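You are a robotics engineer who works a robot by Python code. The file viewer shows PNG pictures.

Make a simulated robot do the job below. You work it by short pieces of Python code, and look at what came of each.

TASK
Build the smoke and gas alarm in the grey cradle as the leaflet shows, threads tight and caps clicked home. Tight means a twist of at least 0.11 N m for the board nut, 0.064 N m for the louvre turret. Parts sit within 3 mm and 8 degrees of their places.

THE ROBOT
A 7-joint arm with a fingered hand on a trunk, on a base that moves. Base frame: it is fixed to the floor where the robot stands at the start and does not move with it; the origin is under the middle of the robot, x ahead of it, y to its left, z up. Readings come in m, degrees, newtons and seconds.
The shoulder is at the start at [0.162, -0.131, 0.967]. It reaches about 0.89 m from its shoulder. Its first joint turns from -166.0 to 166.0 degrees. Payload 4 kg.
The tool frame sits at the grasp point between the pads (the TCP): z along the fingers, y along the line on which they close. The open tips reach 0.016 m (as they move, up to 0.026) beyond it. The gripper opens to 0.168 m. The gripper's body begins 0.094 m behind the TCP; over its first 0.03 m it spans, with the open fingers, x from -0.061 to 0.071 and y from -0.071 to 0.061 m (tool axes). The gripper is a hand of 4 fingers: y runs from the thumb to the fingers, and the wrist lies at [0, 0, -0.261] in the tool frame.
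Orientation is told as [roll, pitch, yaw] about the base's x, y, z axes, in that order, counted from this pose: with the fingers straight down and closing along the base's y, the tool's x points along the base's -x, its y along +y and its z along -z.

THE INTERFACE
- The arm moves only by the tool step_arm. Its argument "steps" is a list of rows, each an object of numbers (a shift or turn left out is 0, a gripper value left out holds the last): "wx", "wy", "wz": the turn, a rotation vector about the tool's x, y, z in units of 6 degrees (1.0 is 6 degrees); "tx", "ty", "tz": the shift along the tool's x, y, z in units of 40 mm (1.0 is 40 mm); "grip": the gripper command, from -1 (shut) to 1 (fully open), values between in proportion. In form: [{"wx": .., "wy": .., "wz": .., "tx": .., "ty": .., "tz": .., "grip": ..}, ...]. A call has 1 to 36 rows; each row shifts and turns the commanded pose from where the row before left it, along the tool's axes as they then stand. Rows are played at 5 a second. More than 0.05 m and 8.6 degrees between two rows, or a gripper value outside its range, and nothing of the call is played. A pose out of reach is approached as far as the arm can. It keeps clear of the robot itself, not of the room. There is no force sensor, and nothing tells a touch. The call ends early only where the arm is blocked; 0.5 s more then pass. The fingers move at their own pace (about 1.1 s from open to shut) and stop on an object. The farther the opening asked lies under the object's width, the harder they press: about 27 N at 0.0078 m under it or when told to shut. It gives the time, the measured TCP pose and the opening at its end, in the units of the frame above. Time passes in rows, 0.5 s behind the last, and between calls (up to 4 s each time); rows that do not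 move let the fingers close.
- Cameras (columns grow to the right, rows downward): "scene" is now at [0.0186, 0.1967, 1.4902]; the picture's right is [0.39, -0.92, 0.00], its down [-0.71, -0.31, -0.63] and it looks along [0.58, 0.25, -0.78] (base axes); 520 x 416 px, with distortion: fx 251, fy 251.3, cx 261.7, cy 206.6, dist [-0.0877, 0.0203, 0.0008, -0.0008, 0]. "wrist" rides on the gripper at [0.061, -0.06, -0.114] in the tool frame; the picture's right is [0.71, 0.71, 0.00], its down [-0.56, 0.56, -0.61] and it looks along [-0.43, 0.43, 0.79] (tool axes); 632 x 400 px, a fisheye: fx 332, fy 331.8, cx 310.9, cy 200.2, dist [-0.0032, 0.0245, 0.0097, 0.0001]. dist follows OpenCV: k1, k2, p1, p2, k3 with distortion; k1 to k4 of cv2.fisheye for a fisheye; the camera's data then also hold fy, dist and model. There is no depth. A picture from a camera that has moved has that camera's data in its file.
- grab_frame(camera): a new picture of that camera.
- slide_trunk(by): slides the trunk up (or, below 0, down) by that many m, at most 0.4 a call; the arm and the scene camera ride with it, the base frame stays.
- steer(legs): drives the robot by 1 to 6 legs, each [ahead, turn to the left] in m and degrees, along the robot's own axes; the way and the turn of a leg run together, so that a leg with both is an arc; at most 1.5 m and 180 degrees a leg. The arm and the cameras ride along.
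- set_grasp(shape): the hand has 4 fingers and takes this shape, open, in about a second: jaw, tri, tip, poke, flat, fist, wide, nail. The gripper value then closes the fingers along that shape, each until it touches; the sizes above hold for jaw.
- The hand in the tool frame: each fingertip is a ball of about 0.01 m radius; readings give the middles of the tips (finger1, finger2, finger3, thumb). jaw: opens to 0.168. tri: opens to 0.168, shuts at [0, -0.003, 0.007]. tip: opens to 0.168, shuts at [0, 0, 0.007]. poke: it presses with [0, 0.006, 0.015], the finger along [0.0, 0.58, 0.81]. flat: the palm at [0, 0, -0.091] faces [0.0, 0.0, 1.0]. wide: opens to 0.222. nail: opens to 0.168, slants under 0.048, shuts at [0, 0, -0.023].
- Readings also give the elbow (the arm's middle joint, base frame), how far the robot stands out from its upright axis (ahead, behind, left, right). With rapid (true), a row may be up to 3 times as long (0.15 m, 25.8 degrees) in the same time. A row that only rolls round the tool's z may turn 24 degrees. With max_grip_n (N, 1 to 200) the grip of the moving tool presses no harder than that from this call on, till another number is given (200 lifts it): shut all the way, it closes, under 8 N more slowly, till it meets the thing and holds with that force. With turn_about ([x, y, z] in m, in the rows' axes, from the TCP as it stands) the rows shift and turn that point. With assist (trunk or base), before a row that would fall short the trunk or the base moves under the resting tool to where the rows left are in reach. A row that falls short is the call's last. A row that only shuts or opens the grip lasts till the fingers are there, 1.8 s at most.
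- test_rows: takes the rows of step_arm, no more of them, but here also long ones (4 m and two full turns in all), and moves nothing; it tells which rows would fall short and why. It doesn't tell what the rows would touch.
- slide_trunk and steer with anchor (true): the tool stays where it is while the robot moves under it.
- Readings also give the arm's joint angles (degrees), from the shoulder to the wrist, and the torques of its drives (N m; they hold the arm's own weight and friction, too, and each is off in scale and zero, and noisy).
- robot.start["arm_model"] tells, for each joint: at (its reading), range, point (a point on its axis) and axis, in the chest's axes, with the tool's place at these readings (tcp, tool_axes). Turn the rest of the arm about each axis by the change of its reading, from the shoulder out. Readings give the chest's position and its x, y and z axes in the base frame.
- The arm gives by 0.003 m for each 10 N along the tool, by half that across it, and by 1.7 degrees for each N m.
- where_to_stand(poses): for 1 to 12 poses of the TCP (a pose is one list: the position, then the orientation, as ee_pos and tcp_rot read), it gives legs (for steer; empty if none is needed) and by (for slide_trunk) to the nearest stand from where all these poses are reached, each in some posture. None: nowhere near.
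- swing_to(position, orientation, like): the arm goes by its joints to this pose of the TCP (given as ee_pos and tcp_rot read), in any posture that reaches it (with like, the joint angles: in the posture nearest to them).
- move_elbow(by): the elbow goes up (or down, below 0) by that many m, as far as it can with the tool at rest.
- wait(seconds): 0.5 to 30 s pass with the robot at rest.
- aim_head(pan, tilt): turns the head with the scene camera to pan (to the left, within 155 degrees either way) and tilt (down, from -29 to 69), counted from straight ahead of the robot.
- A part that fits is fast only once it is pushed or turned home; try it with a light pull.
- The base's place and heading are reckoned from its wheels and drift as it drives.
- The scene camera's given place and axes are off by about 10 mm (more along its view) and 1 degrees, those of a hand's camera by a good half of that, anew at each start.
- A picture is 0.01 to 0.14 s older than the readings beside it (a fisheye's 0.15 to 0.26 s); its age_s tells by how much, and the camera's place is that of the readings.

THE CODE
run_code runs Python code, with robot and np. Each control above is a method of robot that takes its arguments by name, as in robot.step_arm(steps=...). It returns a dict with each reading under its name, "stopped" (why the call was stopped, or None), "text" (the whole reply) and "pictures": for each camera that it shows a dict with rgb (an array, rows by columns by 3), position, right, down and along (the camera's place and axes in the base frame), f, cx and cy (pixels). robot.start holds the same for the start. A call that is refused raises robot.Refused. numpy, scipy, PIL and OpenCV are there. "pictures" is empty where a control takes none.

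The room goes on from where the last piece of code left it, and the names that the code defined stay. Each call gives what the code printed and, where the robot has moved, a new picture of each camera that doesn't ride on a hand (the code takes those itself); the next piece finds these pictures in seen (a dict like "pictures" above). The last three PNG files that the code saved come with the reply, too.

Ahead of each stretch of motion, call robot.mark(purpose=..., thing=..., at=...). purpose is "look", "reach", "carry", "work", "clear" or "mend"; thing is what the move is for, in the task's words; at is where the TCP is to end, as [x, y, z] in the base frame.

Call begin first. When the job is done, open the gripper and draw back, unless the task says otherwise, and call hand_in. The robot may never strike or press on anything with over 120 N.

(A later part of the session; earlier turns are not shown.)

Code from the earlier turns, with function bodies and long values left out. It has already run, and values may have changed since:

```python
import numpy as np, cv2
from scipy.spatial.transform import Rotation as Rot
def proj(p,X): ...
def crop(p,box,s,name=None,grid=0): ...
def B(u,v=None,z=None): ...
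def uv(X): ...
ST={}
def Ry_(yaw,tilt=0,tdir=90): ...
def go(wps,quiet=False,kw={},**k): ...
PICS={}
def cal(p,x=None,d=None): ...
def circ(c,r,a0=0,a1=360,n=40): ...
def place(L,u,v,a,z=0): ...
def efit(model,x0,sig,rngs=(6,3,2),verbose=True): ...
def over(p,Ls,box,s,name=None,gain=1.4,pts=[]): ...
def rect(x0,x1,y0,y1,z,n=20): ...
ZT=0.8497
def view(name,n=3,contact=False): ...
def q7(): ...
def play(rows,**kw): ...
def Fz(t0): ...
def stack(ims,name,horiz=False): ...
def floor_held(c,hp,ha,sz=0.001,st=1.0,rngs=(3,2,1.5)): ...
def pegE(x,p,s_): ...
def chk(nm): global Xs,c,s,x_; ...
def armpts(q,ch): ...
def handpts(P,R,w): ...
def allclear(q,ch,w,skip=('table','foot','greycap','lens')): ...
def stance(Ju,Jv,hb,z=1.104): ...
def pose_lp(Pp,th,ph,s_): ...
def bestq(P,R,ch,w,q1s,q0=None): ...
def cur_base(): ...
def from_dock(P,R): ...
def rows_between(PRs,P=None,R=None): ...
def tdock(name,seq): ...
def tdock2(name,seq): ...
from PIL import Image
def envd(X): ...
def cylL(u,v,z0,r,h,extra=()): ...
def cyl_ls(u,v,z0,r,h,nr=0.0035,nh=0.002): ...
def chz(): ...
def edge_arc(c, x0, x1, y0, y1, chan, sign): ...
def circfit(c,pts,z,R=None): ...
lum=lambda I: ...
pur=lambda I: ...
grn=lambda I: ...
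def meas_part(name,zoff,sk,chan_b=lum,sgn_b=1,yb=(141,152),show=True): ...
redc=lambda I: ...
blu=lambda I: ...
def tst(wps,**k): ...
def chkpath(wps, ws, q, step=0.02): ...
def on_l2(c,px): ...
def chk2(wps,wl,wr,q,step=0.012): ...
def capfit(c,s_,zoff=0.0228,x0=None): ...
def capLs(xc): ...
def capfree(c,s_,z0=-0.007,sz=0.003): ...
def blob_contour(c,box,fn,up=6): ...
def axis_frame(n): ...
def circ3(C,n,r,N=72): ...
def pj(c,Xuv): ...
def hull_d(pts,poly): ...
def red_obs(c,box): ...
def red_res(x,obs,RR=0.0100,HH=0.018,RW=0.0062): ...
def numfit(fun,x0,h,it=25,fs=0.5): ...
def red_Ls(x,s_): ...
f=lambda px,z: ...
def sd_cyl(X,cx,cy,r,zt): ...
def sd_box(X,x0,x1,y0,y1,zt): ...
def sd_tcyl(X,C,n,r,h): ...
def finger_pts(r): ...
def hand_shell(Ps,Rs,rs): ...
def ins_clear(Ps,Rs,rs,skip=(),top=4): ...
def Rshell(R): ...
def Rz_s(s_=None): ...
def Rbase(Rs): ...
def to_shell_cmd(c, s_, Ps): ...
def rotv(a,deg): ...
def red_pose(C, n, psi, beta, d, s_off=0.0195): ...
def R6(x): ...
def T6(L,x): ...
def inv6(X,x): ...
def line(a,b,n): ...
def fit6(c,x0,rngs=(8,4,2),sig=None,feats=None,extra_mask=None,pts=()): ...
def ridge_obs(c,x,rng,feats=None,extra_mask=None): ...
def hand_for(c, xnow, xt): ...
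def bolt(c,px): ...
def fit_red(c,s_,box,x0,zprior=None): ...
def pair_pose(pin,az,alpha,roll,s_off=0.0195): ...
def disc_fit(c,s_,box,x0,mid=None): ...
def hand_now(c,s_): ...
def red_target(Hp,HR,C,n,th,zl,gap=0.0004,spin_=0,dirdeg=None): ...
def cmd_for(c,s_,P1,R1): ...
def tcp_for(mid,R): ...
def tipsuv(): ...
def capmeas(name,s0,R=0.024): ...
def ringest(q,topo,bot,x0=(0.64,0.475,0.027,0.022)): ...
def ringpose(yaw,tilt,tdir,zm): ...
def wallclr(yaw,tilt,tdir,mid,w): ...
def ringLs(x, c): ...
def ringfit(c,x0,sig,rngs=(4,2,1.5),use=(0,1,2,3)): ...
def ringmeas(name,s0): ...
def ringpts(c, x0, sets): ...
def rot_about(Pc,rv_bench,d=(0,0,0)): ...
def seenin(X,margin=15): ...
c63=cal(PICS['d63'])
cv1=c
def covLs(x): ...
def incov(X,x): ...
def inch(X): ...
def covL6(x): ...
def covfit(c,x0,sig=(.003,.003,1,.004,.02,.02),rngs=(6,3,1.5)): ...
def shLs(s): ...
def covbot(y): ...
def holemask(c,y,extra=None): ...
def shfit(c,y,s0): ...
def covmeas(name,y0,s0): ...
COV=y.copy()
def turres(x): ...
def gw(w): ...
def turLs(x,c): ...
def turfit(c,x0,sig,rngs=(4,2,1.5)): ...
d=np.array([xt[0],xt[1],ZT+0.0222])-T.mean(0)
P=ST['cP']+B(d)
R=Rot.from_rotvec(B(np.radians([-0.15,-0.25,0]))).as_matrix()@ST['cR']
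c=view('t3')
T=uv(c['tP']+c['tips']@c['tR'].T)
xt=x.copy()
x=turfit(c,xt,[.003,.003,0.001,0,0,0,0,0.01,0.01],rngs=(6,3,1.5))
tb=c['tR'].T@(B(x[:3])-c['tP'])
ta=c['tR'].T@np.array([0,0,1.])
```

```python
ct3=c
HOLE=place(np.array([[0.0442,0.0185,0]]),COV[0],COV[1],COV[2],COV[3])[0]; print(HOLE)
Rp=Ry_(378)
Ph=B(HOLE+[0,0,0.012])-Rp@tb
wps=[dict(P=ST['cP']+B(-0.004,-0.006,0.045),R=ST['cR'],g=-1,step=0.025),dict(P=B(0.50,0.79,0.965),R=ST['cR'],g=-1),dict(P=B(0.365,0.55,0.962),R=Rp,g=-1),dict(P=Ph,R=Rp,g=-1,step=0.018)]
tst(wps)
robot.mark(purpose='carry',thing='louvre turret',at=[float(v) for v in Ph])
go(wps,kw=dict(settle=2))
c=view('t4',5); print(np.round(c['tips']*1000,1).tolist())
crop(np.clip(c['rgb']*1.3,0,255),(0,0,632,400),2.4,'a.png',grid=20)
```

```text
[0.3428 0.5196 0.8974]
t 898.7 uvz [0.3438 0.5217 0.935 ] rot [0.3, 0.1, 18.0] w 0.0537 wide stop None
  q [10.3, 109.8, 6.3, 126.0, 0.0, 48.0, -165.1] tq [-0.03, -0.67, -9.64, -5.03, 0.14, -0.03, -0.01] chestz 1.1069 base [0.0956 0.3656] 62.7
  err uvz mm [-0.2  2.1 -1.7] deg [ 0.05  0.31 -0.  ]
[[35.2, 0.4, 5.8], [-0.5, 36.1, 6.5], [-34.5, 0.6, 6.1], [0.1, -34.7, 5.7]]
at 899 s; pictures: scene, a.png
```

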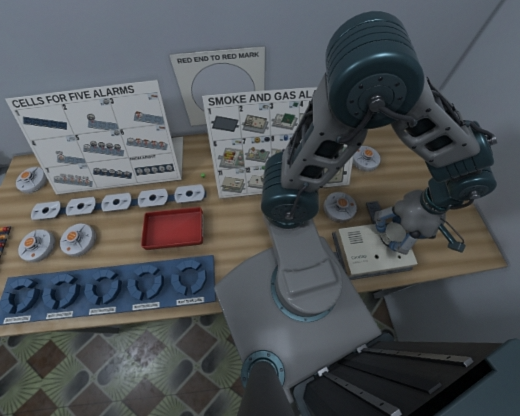

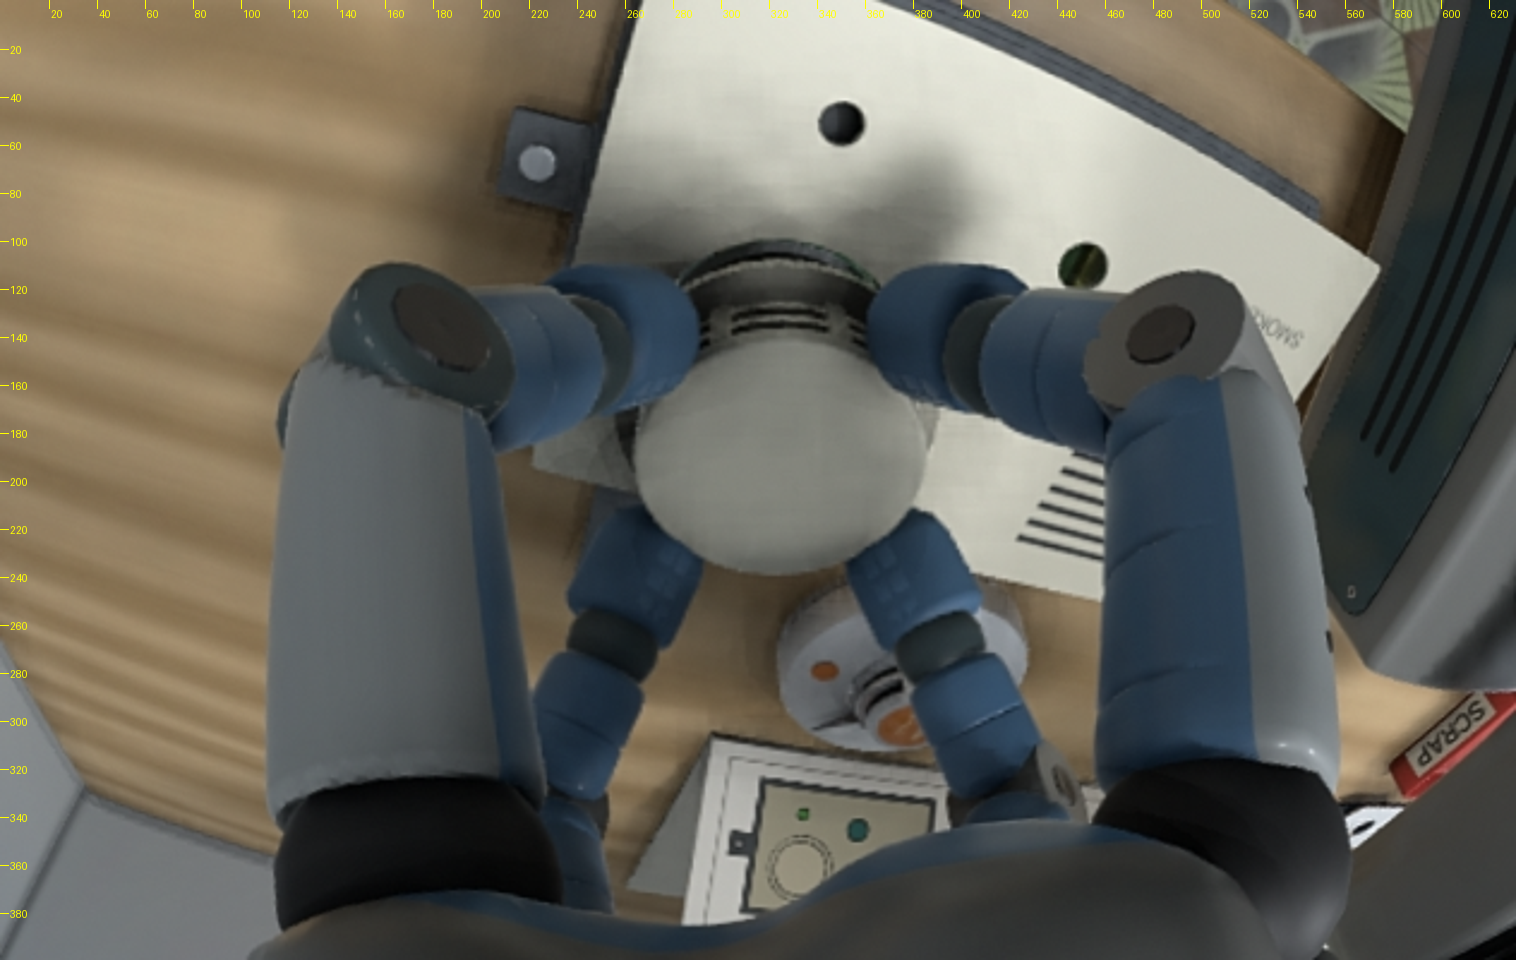

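```python
CF=dict(big=[0.0442,0.0185,0.0293],lens=[0.0492,-0.0375,0.0043],btn=[-0.0125,-0.0274,0.006])
def covF(y,c,F=None,arc=70):
    F=F or CF
    cp=uv(c['position']); out=[]
    for l in rect(-0.0931,0.0931,-0.0631,0.0631,0,24): out.append(place(np.array(l),y[0],y[1],y[2],y[3]))
    for k,(hx,hy,hr) in F.items():
        C=place(np.array([[hx,hy,0]]),y[0],y[1],y[2],y[3])[0]; a0=np.degrees(np.arctan2(cp[1]-C[1],cp[0]-C[0]))
        out.append(np.array(circ(C,hr,a0-(arc if k=='big' else 90),a0+(arc if k=='big' else 90),24 if k=='big' else 10)))
    return out
# refine hole places on the two best cover views
def fitF(c,y0):
    def mod(x): 
        F=dict(big=x[4:7],lens=x[7:10],btn=x[10:13]); return [(c,L,{}) for L in covF(x[:4],c,F,100)]
    return efit(mod,np.r_[y0,CF['big'],CF['lens'],CF['btn']],[.002,.002,.5,.002]+[.001,.001,.0005]*3,(3,2,1.5))
f1=fitF(cv1,[0.5424,0.7184,89.88,ZT+0.0305]); f2=fitF(cal(PICS['v22']) if False else dict(cal(PICS['v22']),mask=PICS['v22']['mask']),COV[:4])
def covloc(c,y0,tmask=None,sig=(.002,.002,.4,.002),rngs=(5,3,1.5)):
    q=dict(c)
    if tmask is not None:
        m=c['mask'].copy()
        for L in tmask: cv2.fillPoly(m,[cv2.convexHull(np.round(proj(c,B(L))).astype(np.int32))],0)
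        q['mask']=m
    return efit(lambda y:[(q,L,{}) for L in covF(y,c)],y0,sig,rngs)
Xb=uv(c['tP']+c['tR']@tb); ax=uv(c['tR']@ta)
x=turfit(c,[*Xb,0.0279,0.0239,0.034,0.0063,ax[0],ax[1]],[.002,.002,0.001,0,0,0,0,0.01,0.01],rngs=(3,1.5))
def turmask(x): return [np.r_[circ([x[0],x[1],x[2]+x[6]],x[5]+0.001),circ([x[0],x[1],x[2]+x[4]],x[3]+0.001)]]
y=covloc(c,COV[:4],turmask(x))
H=place(np.array([[*CF['big'][:2],0]]),*y)[0]; print('turret - hole',np.round((x[:3]-H)*1000,1),'pred',np.round((Xb-H)*1000,1))
over(c,turLs(x,c)+covF(y,c),(200,0,600,260),3.8,'a.png')
```

```text
fit [ 0.5424  0.7184 89.8825  0.8802  0.0443  0.0182  0.0294  0.0495 -0.0379
  0.0042 -0.0123 -0.0278  0.0058] n 140 med 0.1 inl 0.98
fit [ 0.2983  0.5011  0.3571  0.8975  0.0447  0.0181  0.0297  0.0498 -0.0377
  0.0044 -0.0121 -0.0275  0.0059] n 81 med 0.13 inl 1.0
fit [0.3427 0.5213 0.9091 0.0279 0.0239 0.034  0.0063 0.0025 0.0047] n 34 med 0.25 inl 0.97
fit [0.2992 0.5001 0.2933 0.8981] n 66 med 0.19 inl 0.86
turret - hole [-0.6  2.5 11. ] pred [-0.7  2.2 11.1]
at 899 s; pictures: a.png
```

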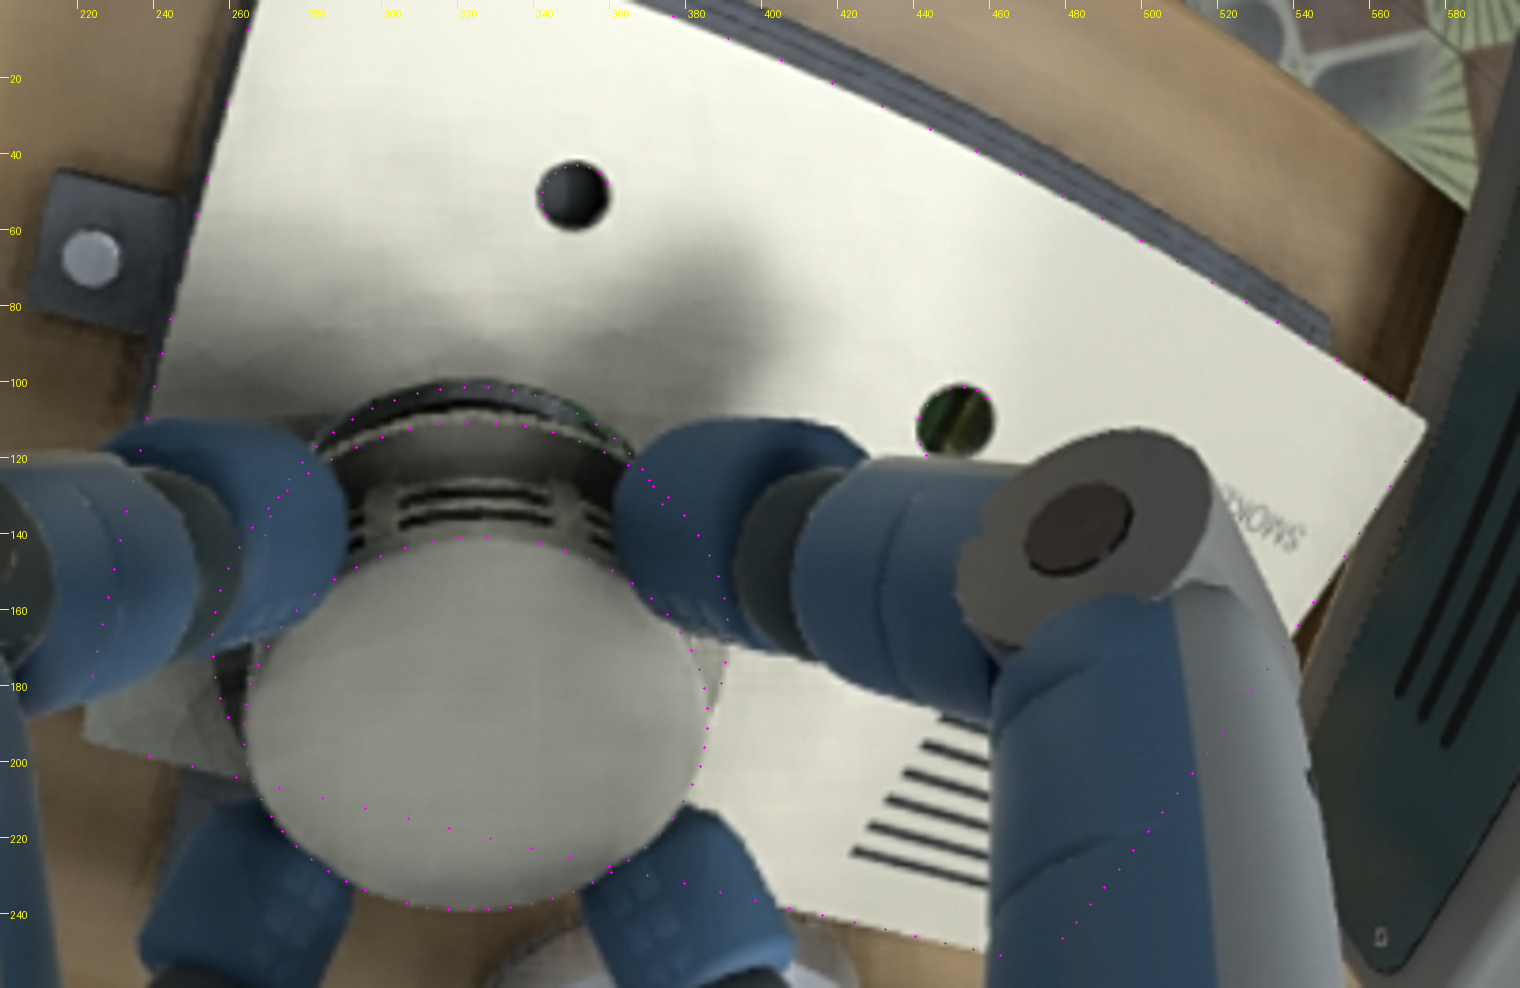

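```python
CF=dict(big=[0.0445,0.0179,0.0299],lens=[0.0496,-0.038,0.0045],btn=[-0.0122,-0.0277,0.006])
def turmeas(name,y0):
    c=view(name,4); print(np.round(c['tips']*1000,1).tolist(),'q7',q7())
    Xb=uv(c['tP']+c['tR']@tb); ax=uv(c['tR']@ta)
    x=turfit(c,[*Xb,0.0279,0.0239,0.034,0.0063,ax[0],ax[1]],[.002,.002,0.0015,0,0,0,0,0.015,0.015],rngs=(3,1.5))
    y=covloc(c,y0,turmask(x))
    H=place(np.array([[*CF['big'][:2],0]]),*y)[0]; print('turret - hole',np.round((x[:3]-H)*1000,1),'pred',np.round((Xb-H)*1000,1),'tilt',np.round(np.degrees(x[7:]),1))
    stack([over(c,turLs(x,c)+covF(y,c),(235,80,415,255),4.5,None),crop(np.clip(c['rgb']*1.6,0,255),(235,80,415,255),4.5)],'a.png',horiz=True)
    return c,x,y
P2,R2=rot_about(x[:3],[0.15,-0.2,0],(0.0009,-0.0029,-0.0085))
go([dict(P=P2,R=R2,g=-1,step=0.005)],kw=dict(settle=2),quiet=True)
c,x,y=turmeas('t5',y)
```

```text
err uvz mm [-0.5  0.8 -2.7] deg [0.39 0.15 0.  ]
[[35.2, 0.4, 5.8], [-0.5, 36.1, 6.5], [-34.5, 0.6, 6.1], [0.1, -34.7, 5.7]] q7 -165.8
fit [ 0.3439  0.518   0.8987  0.0279  0.0239  0.034   0.0063 -0.0035 -0.0006] n 39 med 0.22 inl 0.9
fit [0.2991 0.5001 0.4063 0.8972] n 52 med 0.13 inl 1.0
turret - hole [ 0.4 -0.3  1.5] pred [ 0.3 -0.3  1.1] tilt [-0.2 -0. ]
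at 900 s; pictures: scene, a.png
```

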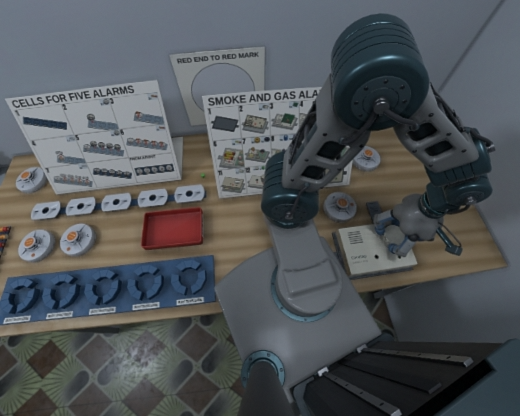

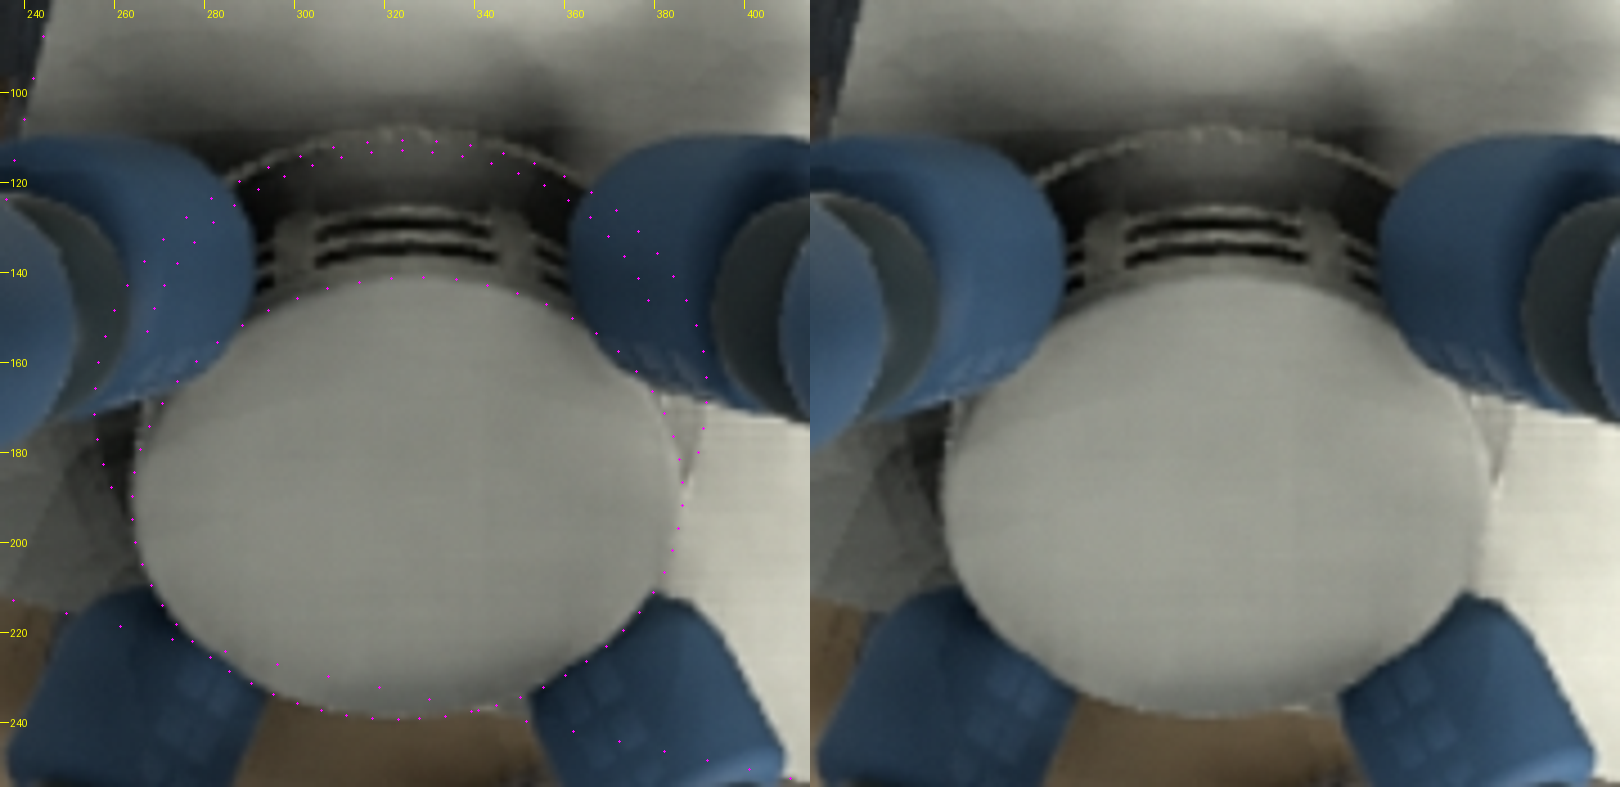

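```python
t0=np.array(ST['r']['joint torques'])
go([dict(P=ST['cP']+B(-0.0002,0.0002,-0.006),R=ST['cR'],g=-1,step=0.002)],kw=dict(settle=2),quiet=True)
print('Fz',Fz(t0))
c,x,y=turmeas('t6',y)
```

```text
err uvz mm [ 0.   1.9 -0.7] deg [ 0.34 -0.16  0.1 ]
Fz [0.3 2.9 9.2]
[[35.2, 0.4, 5.8], [-0.5, 36.1, 6.5], [-34.5, 0.6, 6.1], [0.1, -34.7, 5.7]] q7 -165.9
fit [ 0.3436  0.5183  0.896   0.0279  0.0239  0.034   0.0063  0.0089 -0.0367] n 31 med 0.16 inl 1.0
fit [0.2988 0.5    0.3266 0.8984] n 52 med 0.15 inl 1.0
turret - hole [ 0.4  0.2 -2.3] pred [ 0.2  0.3 -3.3] tilt [ 0.5 -2.1]
at 902 s; pictures: scene, a.png
```

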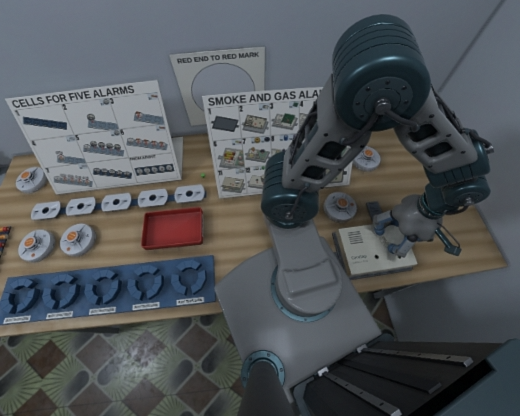

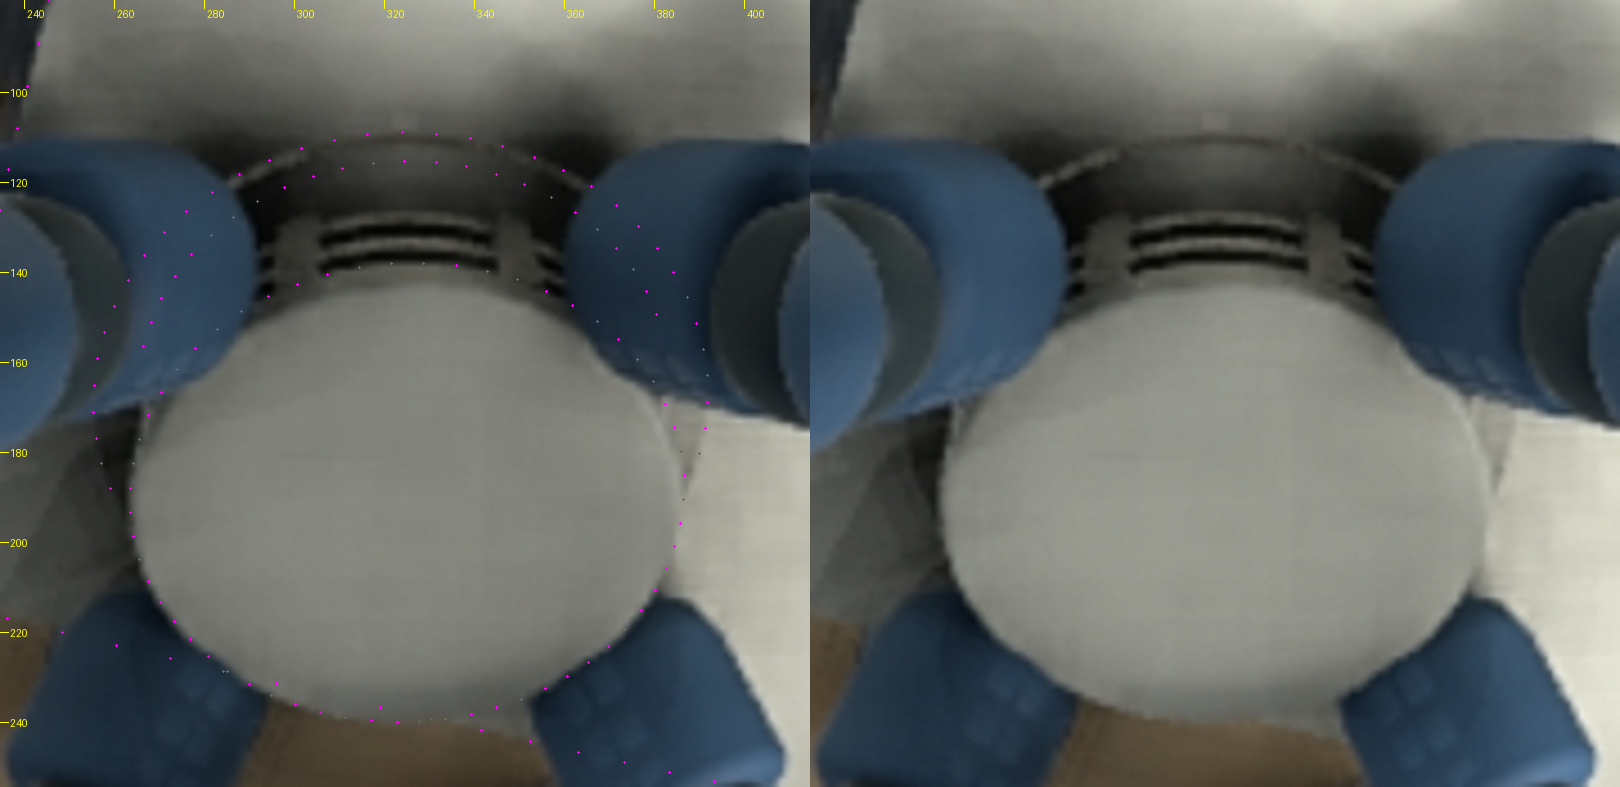

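```python
def screw(deg,dz=0,astep=7.5,**kw):
    A=ST['cP']+ST['cR']@np.array([tb[0],tb[1],0.0]); n=int(np.ceil(abs(deg)/30)); wps=[]
    for i in range(1,n+1):
        Q=Rot.from_rotvec([0,0,-np.radians(deg)*i/n]).as_matrix()
        wps.append(dict(P=A+Q@(ST['cP']-A)+[0,0,dz*i/n],R=Q@ST['cR'],g=-1,astep=astep))
    go(wps,quiet=True,kw=dict(settle=1,**kw))
    print('q7',q7(),'tq',ST['r']['joint torques'],'Fz',Fz(t0),'z',uv(ST['P']))
robot.mark(purpose='work',thing='louvre turret',at=[float(v) for v in ST['cP']])
screw(120,0,max_grip_n=4)
def turmeas2(name,y0):
    c=view(name,4); print(np.round(c['tips']*1000,1).tolist())
    y=covloc(c,y0,turmask([*uv(c['tP']+c['tR']@tb),0.0279,0.0239,0.034,0.0063]))
    H=place(np.array([[*CF['big'][:2],0]]),*y)[0]
    Xb=uv(c['tP']+c['tR']@tb)
    x=efit(lambda x:[(c,turLs(x,c)[0],{})],[*Xb,0.0279,0.0239,0.034,0.0063,0,0],[.002,.002,0.002,0,0,0,0,0,0],(2.5,1.5))
    print('turret - hole',np.round((x[:3]-H)*1000,1),'pred',np.round((Xb-H)*1000,1))
    stack([over(c,turLs(x,c)+covF(y,c),(235,80,415,255),4.5,None),crop(np.clip(c['rgb']*1.6,0,255),(235,80,415,255),4.5)],'a.png',horiz=True)
    return c,x,y
c,x,y=turmeas2('t7',y)
```

```text
err uvz mm [ 0.5  2.7 -2.1] deg [0.39 0.   0.  ]
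q7 -47.4 tq [1.4, 0.32, -8.11, -3.99, 0.6, -0.17, 0.04] Fz [-0.6  2.2  6.8] z [0.3433 0.5185 0.9201]
[[35.8, -0.4, 6.9], [-0.5, 36.1, 6.5], [-34.5, 0.6, 6.1], [-0.5, -35.3, 5.8]]
fit [0.2979 0.4997 0.2854 0.8978] n 9 med 0.13 inl 0.67
fit [0.3434 0.5187 0.895  0.0279 0.0239 0.034  0.0063 0.     0.    ] n 22 med 0.17 inl 1.0
turret - hole [ 1.   0.9 -2.8] pred [ 1.1  0.5 -3.3]
at 906 s; pictures: scene, a.png
```

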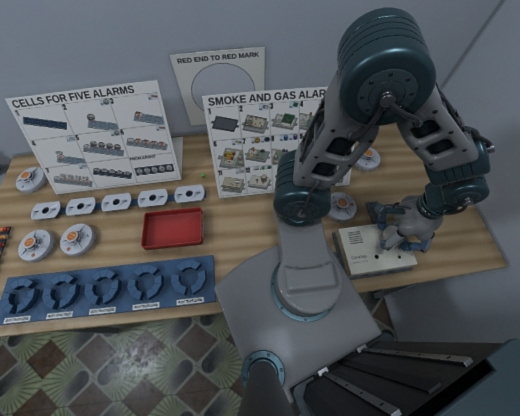

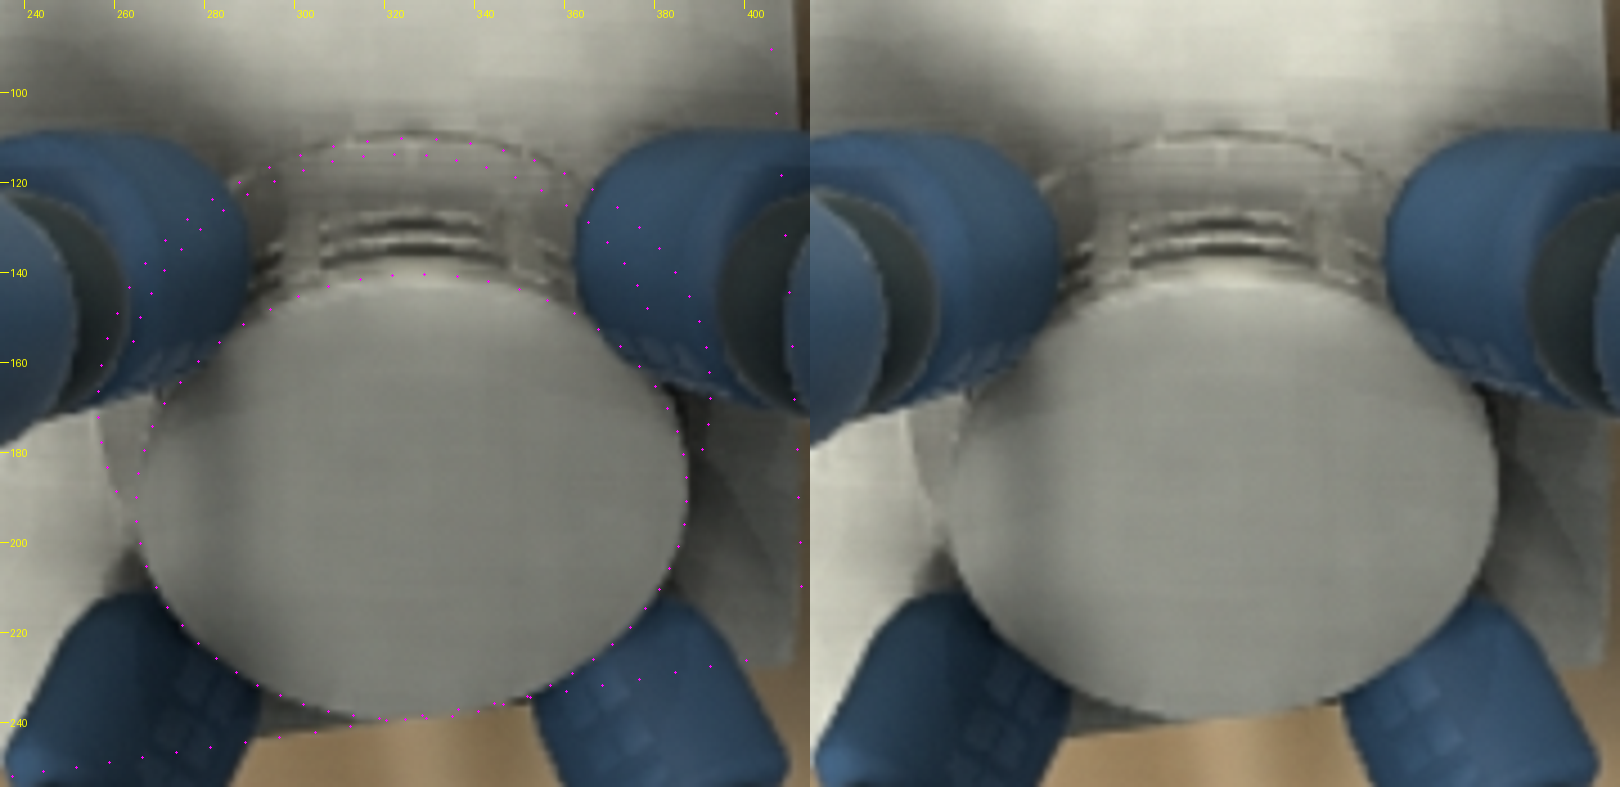

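```python
for i in range(3):
    screw(70,-0.0003)
    if abs(ST['r']['joint torques'][6])>0.13: break
c,x,y=turmeas2('t8',y)
```

```text
err uvz mm [ 0.3  1.  -1.8] deg [0.21 0.08 0.1 ]
q7 22.2 tq [1.71, 0.3, -8.08, -5.24, 0.74, -0.4, 0.18] Fz [-1.7  2.9  5.4] z [0.3426 0.5181 0.9201]
[[35.8, -0.4, 6.9], [-0.5, 36.1, 6.5], [-34.7, 0.1, 6.0], [-0.5, -35.3, 5.8]]
fit [ 0.2984  0.5018 -0.9812  0.8986] n 61 med 0.12 inl 0.98
fit [0.3442 0.5171 0.893  0.0279 0.0239 0.034  0.0063 0.     0.    ] n 24 med 0.19 inl 0.92
turret - hole [ 1.  -1.8 -5.7] pred [-0.2 -1.1 -4.4]
at 908 s; pictures: scene, a.png
```

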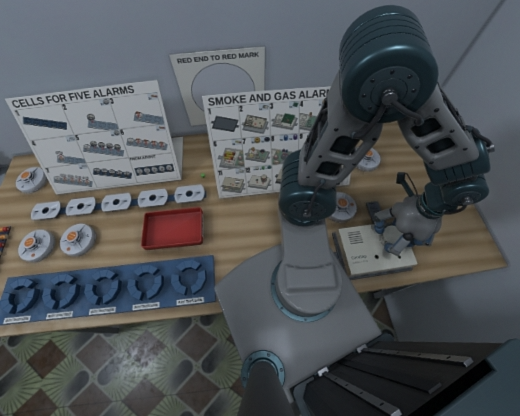

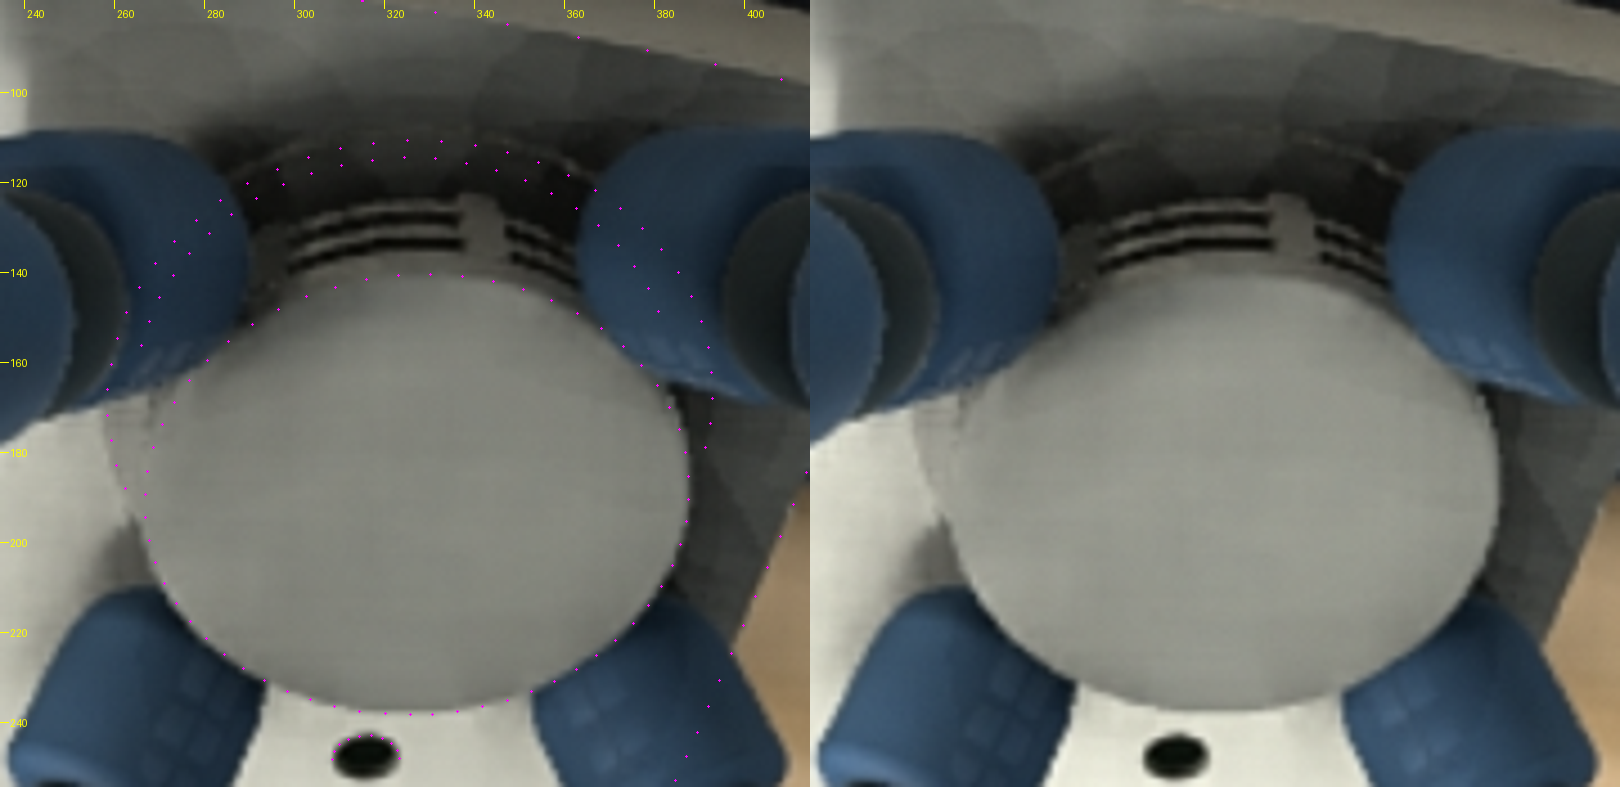

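```python
ct8=c
go([dict(P=ST['cP']+B(0,0,0.0016),R=ST['cR'],g=-1,step=0.002)],kw=dict(max_grip_n=6),quiet=True)
screw(20,0,astep=5)
c,x,y=turmeas2('t9',y)
```

```text
err uvz mm [ 0.4  0.9 -3.4] deg [0.21 0.08 0.1 ]
  err uvz mm [ 0.8  1.4 -2.3] deg [ 0.23 -0.    0.4 ]
q7 41.7 tq [0.6, 0.29, -7.95, -4.76, 0.39, -0.11, 0.23] Fz [-0.8  1.3  5. ] z [0.3432 0.5189 0.9212]
[[35.8, -0.4, 6.9], [-0.6, 35.1, 5.9], [-34.7, 0.1, 6.0], [-0.5, -35.3, 5.8]]
fit [ 0.2986  0.5018 -0.6434  0.8994] n 53 med 0.16 inl 1.0
fit [0.3434 0.5177 0.8941 0.0279 0.0239 0.034  0.0063 0.     0.    ] n 28 med 0.41 inl 1.0
turret - hole [ 0.2 -1.5 -5.3] pred [-0.1 -1.2 -3.9]
at 911 s; pictures: scene, a.png
```

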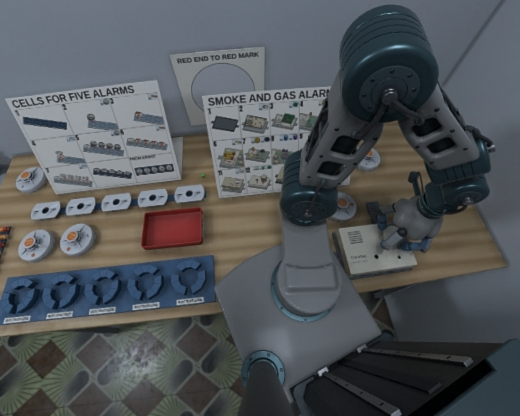

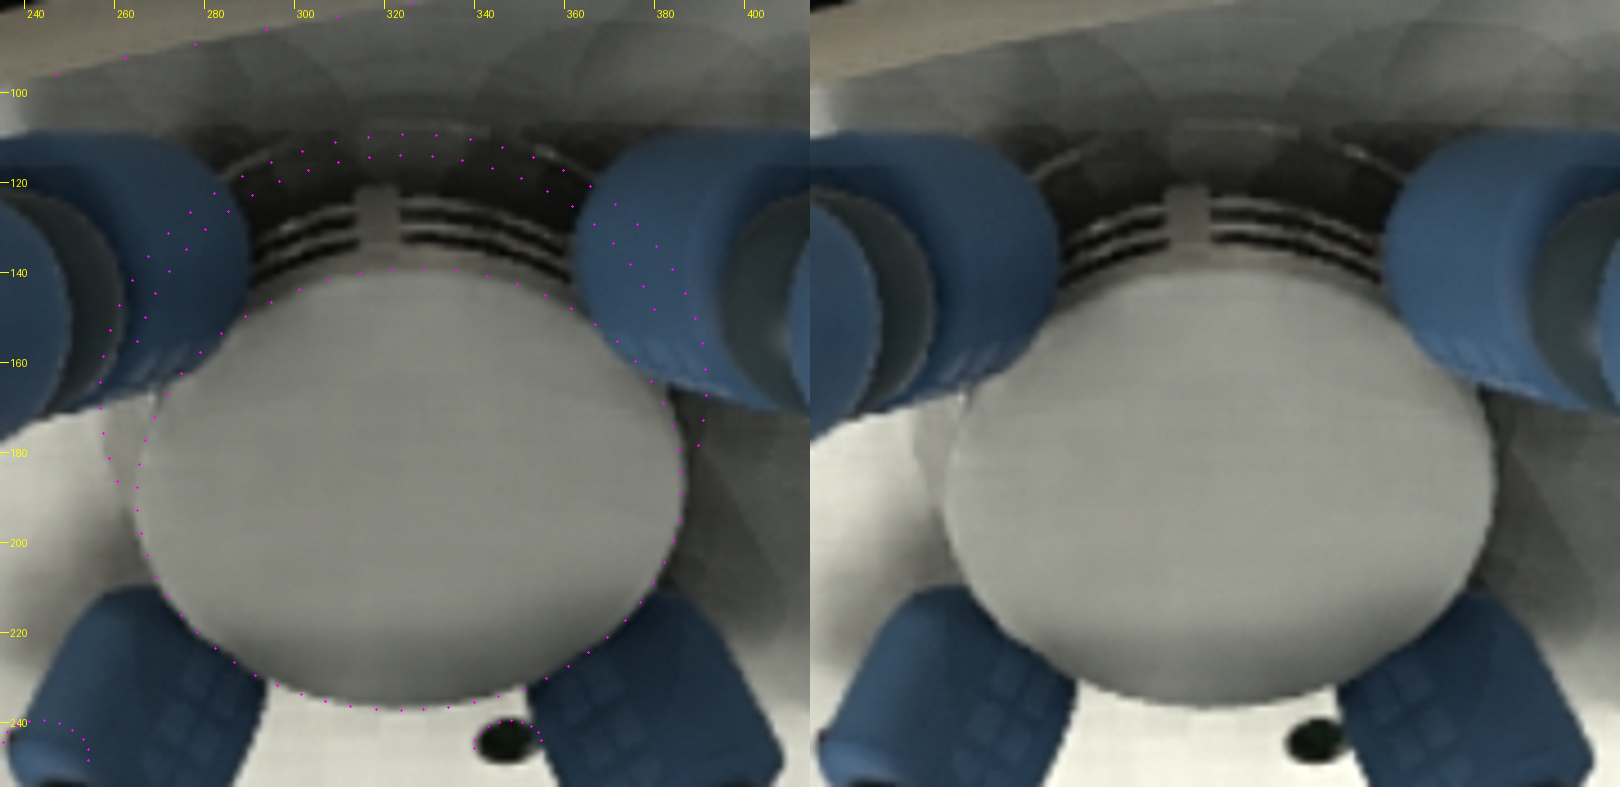

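```python
robot.mark(purpose='clear',thing='louvre turret',at=[float(v) for v in ST['cP']])
r=play([dict(grip=gw(w)) for w in (0.060,0.072,0.082,0.082)],max_grip_n=200); ST['g']=gw(0.082)
c=view('t10',5)
y=covloc(c,y,turmask([*x[:3],0.0279,0.0239,0.034,0.0063]))
H=place(np.array([[*CF['big'][:2],0]]),*y)[0]
x=efit(lambda x:[(c,turLs(x,c)[0],{})],[*x[:3],0.0279,0.0239,0.034,0.0063,0,0],[.002,.002,0.002,0,0,0,0,0.02,0.02],(2.5,1.5))
print('turret - hole',np.round((x[:3]-H)*1000,1),np.degrees(x[7:]))
stack([over(c,turLs(x,c)+covF(y,c),(235,80,415,255),4.5,None),crop(np.clip(c['rgb']*2.2,0,255),(235,80,415,255),4.5)],'a.png',horiz=True)
X=B(0.3435,0.959,ZT+0.005); print(seenin(X,5)[:14])
X=B(-0.1704,0.8169,ZT+0.005); print(seenin(X,5)[:14])
```

```text
t 912.9 q7 42.2 P [0.3432 0.5187 0.9211] err [ 0.8  1.2 -2.4] tq [0.39, -0.1, -7.79, -4.5, -0.02, 0.01, -0.04] tips [[50, 0, 6], [-1, 50, 7], [-50, 0, 6], [-1, -51, 6]]
fit [ 0.299   0.5021 -0.3522  0.8973] n 40 med 0.13 inl 1.0
fit [ 0.3438  0.5188  0.8927  0.0279  0.0239  0.034   0.0063 -0.0025 -0.0137] n 55 med 0.15 inl 0.95
turret - hole [ 0.1 -0.9 -4.6] [-0.1448 -0.7832]
[(0.302, 't3', [572.0, 251.0], 895.0), (0.392, 'd23', [317.0, 372.0], 654.0), (0.394, 'd26', [321.0, 370.0], 659.7), (0.441, 'c1b', [577.0, 330.0], 447.6), (0.441, 'c1c', [578.0, 331.0], 449.8), (0.526, 'd22', [324.0, 232.0], 651.4), (0.556, 'shell9', [518.0, 376.0], 37.0), (0.557, 'shell8', [518.0, 376.0], 36.3), (0.564, 'press1', [523.0, 357.0], 42.3), (0.566, 'board5', [625.0, 313.0], 69.7), (0.57, 'board3', [619.0, 306.0], 58.3), (0.57, 'nail1', [619.0, 306.0], 62.0), (0.586, 'board8', [546.0, 355.0], 73.9), (0.597, 'nut1b', [7.0, 348.0], 86.6)]
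[(0.142, 'd36', [273.0, 77.0], 687.8), (0.16, 'd35', [285.0, 61.0], 683.8), (0.27, 'back1', [315.0, 92.0], 271.8), (0.275, 'nut1b', [394.0, 330.0], 86.6), (0.287, 'nut1c', [389.0, 307.0], 89.9), (0.287, 'c2c', [605.0, 236.0], 470.6), (0.287, 'c2d', [604.0, 234.0], 472.4), (0.288, 'c2g', [594.0, 246.0], 478.3), (0.288, 'c2h', [595.0, 244.0], 480.4), (0.294, 'c2e', [595.0, 225.0], 473.8), (0.294, 'c2f', [595.0, 225.0], 476.8), (0.295, 'nut1a', [387.0, 293.0], 85.2), (0.295, 'c2b', [590.0, 228.0], 469.6), (0.296, 'c2i', [586.0, 233.0], 481.7)]
at 913 s; pictures: scene, a.png
```

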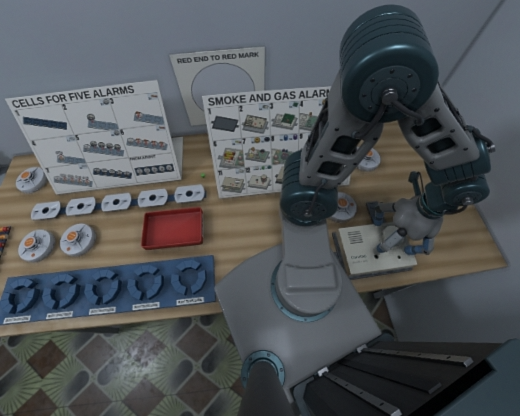

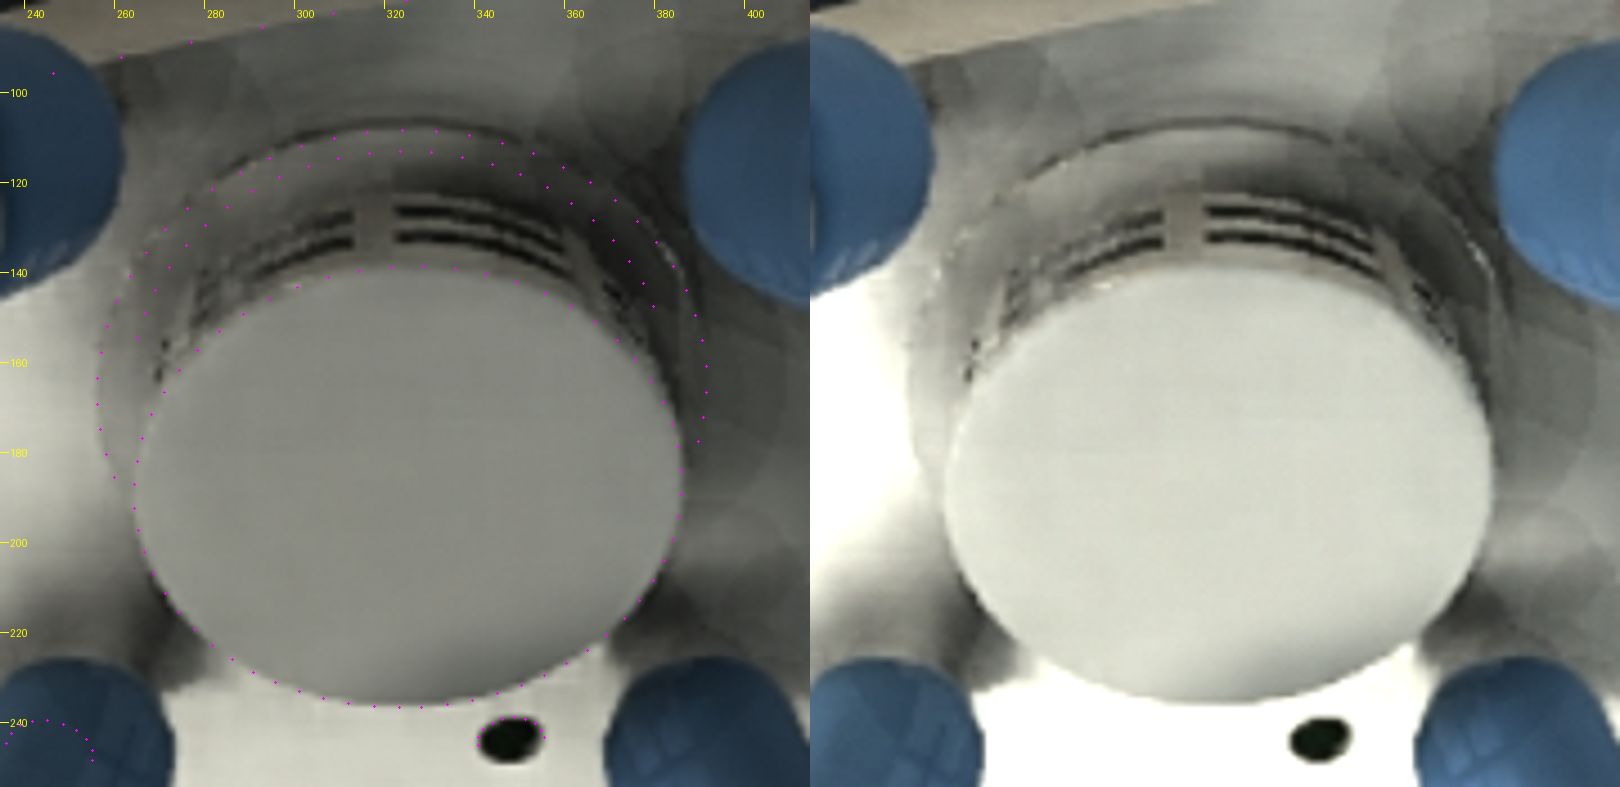

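```python
COV=y.copy()
ims=[]
for k,X in [('t3',B(0.3435,0.959,ZT+0.005)),('t2',B(0.3435,0.959,ZT+0.005)),('d23',B(0.3435,0.959,ZT+0.005)),('d26',B(0.3435,0.959,ZT+0.005)),('d36',B(-0.1704,0.8169,ZT+0.005)),('d35',B(-0.1704,0.8169,ZT+0.005))]:
    q=cal(PICS[k]); px=proj(q,X); d=np.linalg.norm(X-q['position']); hw=int(0.025/d*332)
    print(k,px,uv(q['position']))
    x0_=int(np.clip(px[0]-hw,0,632-2*hw)); y0_=int(np.clip(px[1]-hw,0,400-2*hw))
    ims.append(crop(np.clip(q['rgb']*1.6,0,255),(x0_,y0_,x0_+2*hw,y0_+2*hw),500/(2*hw),grid=10).resize((500,500)))
W=Image.new('RGB',(1500,1000))
for i,im in enumerate(ims): W.paste(im,(500*(i%3),500*(i//3)))
W.save('a.png')
crop(np.clip(PICS['leaf1']['rgb']*1.3,0,255),(190,10,305,115),12,'b.png')
```

```text
t3 [572.2636 250.6124] [0.5551 0.7978 0.9975]
t2 [572.4004 255.4653] [0.5561 0.795  0.9929]
d23 [317.1729 371.7064] [-0.0188  0.9444  1.0046]
d26 [321.0405 369.5036] [-0.019   0.9424  1.0079]
d36 [273.1184  76.7731] [-0.1852  0.7772  0.99  ]
d35 [285.4377  61.415 ] [-0.1812  0.7789  1.0103]
at 913 s; pictures: a.png, b.png
```

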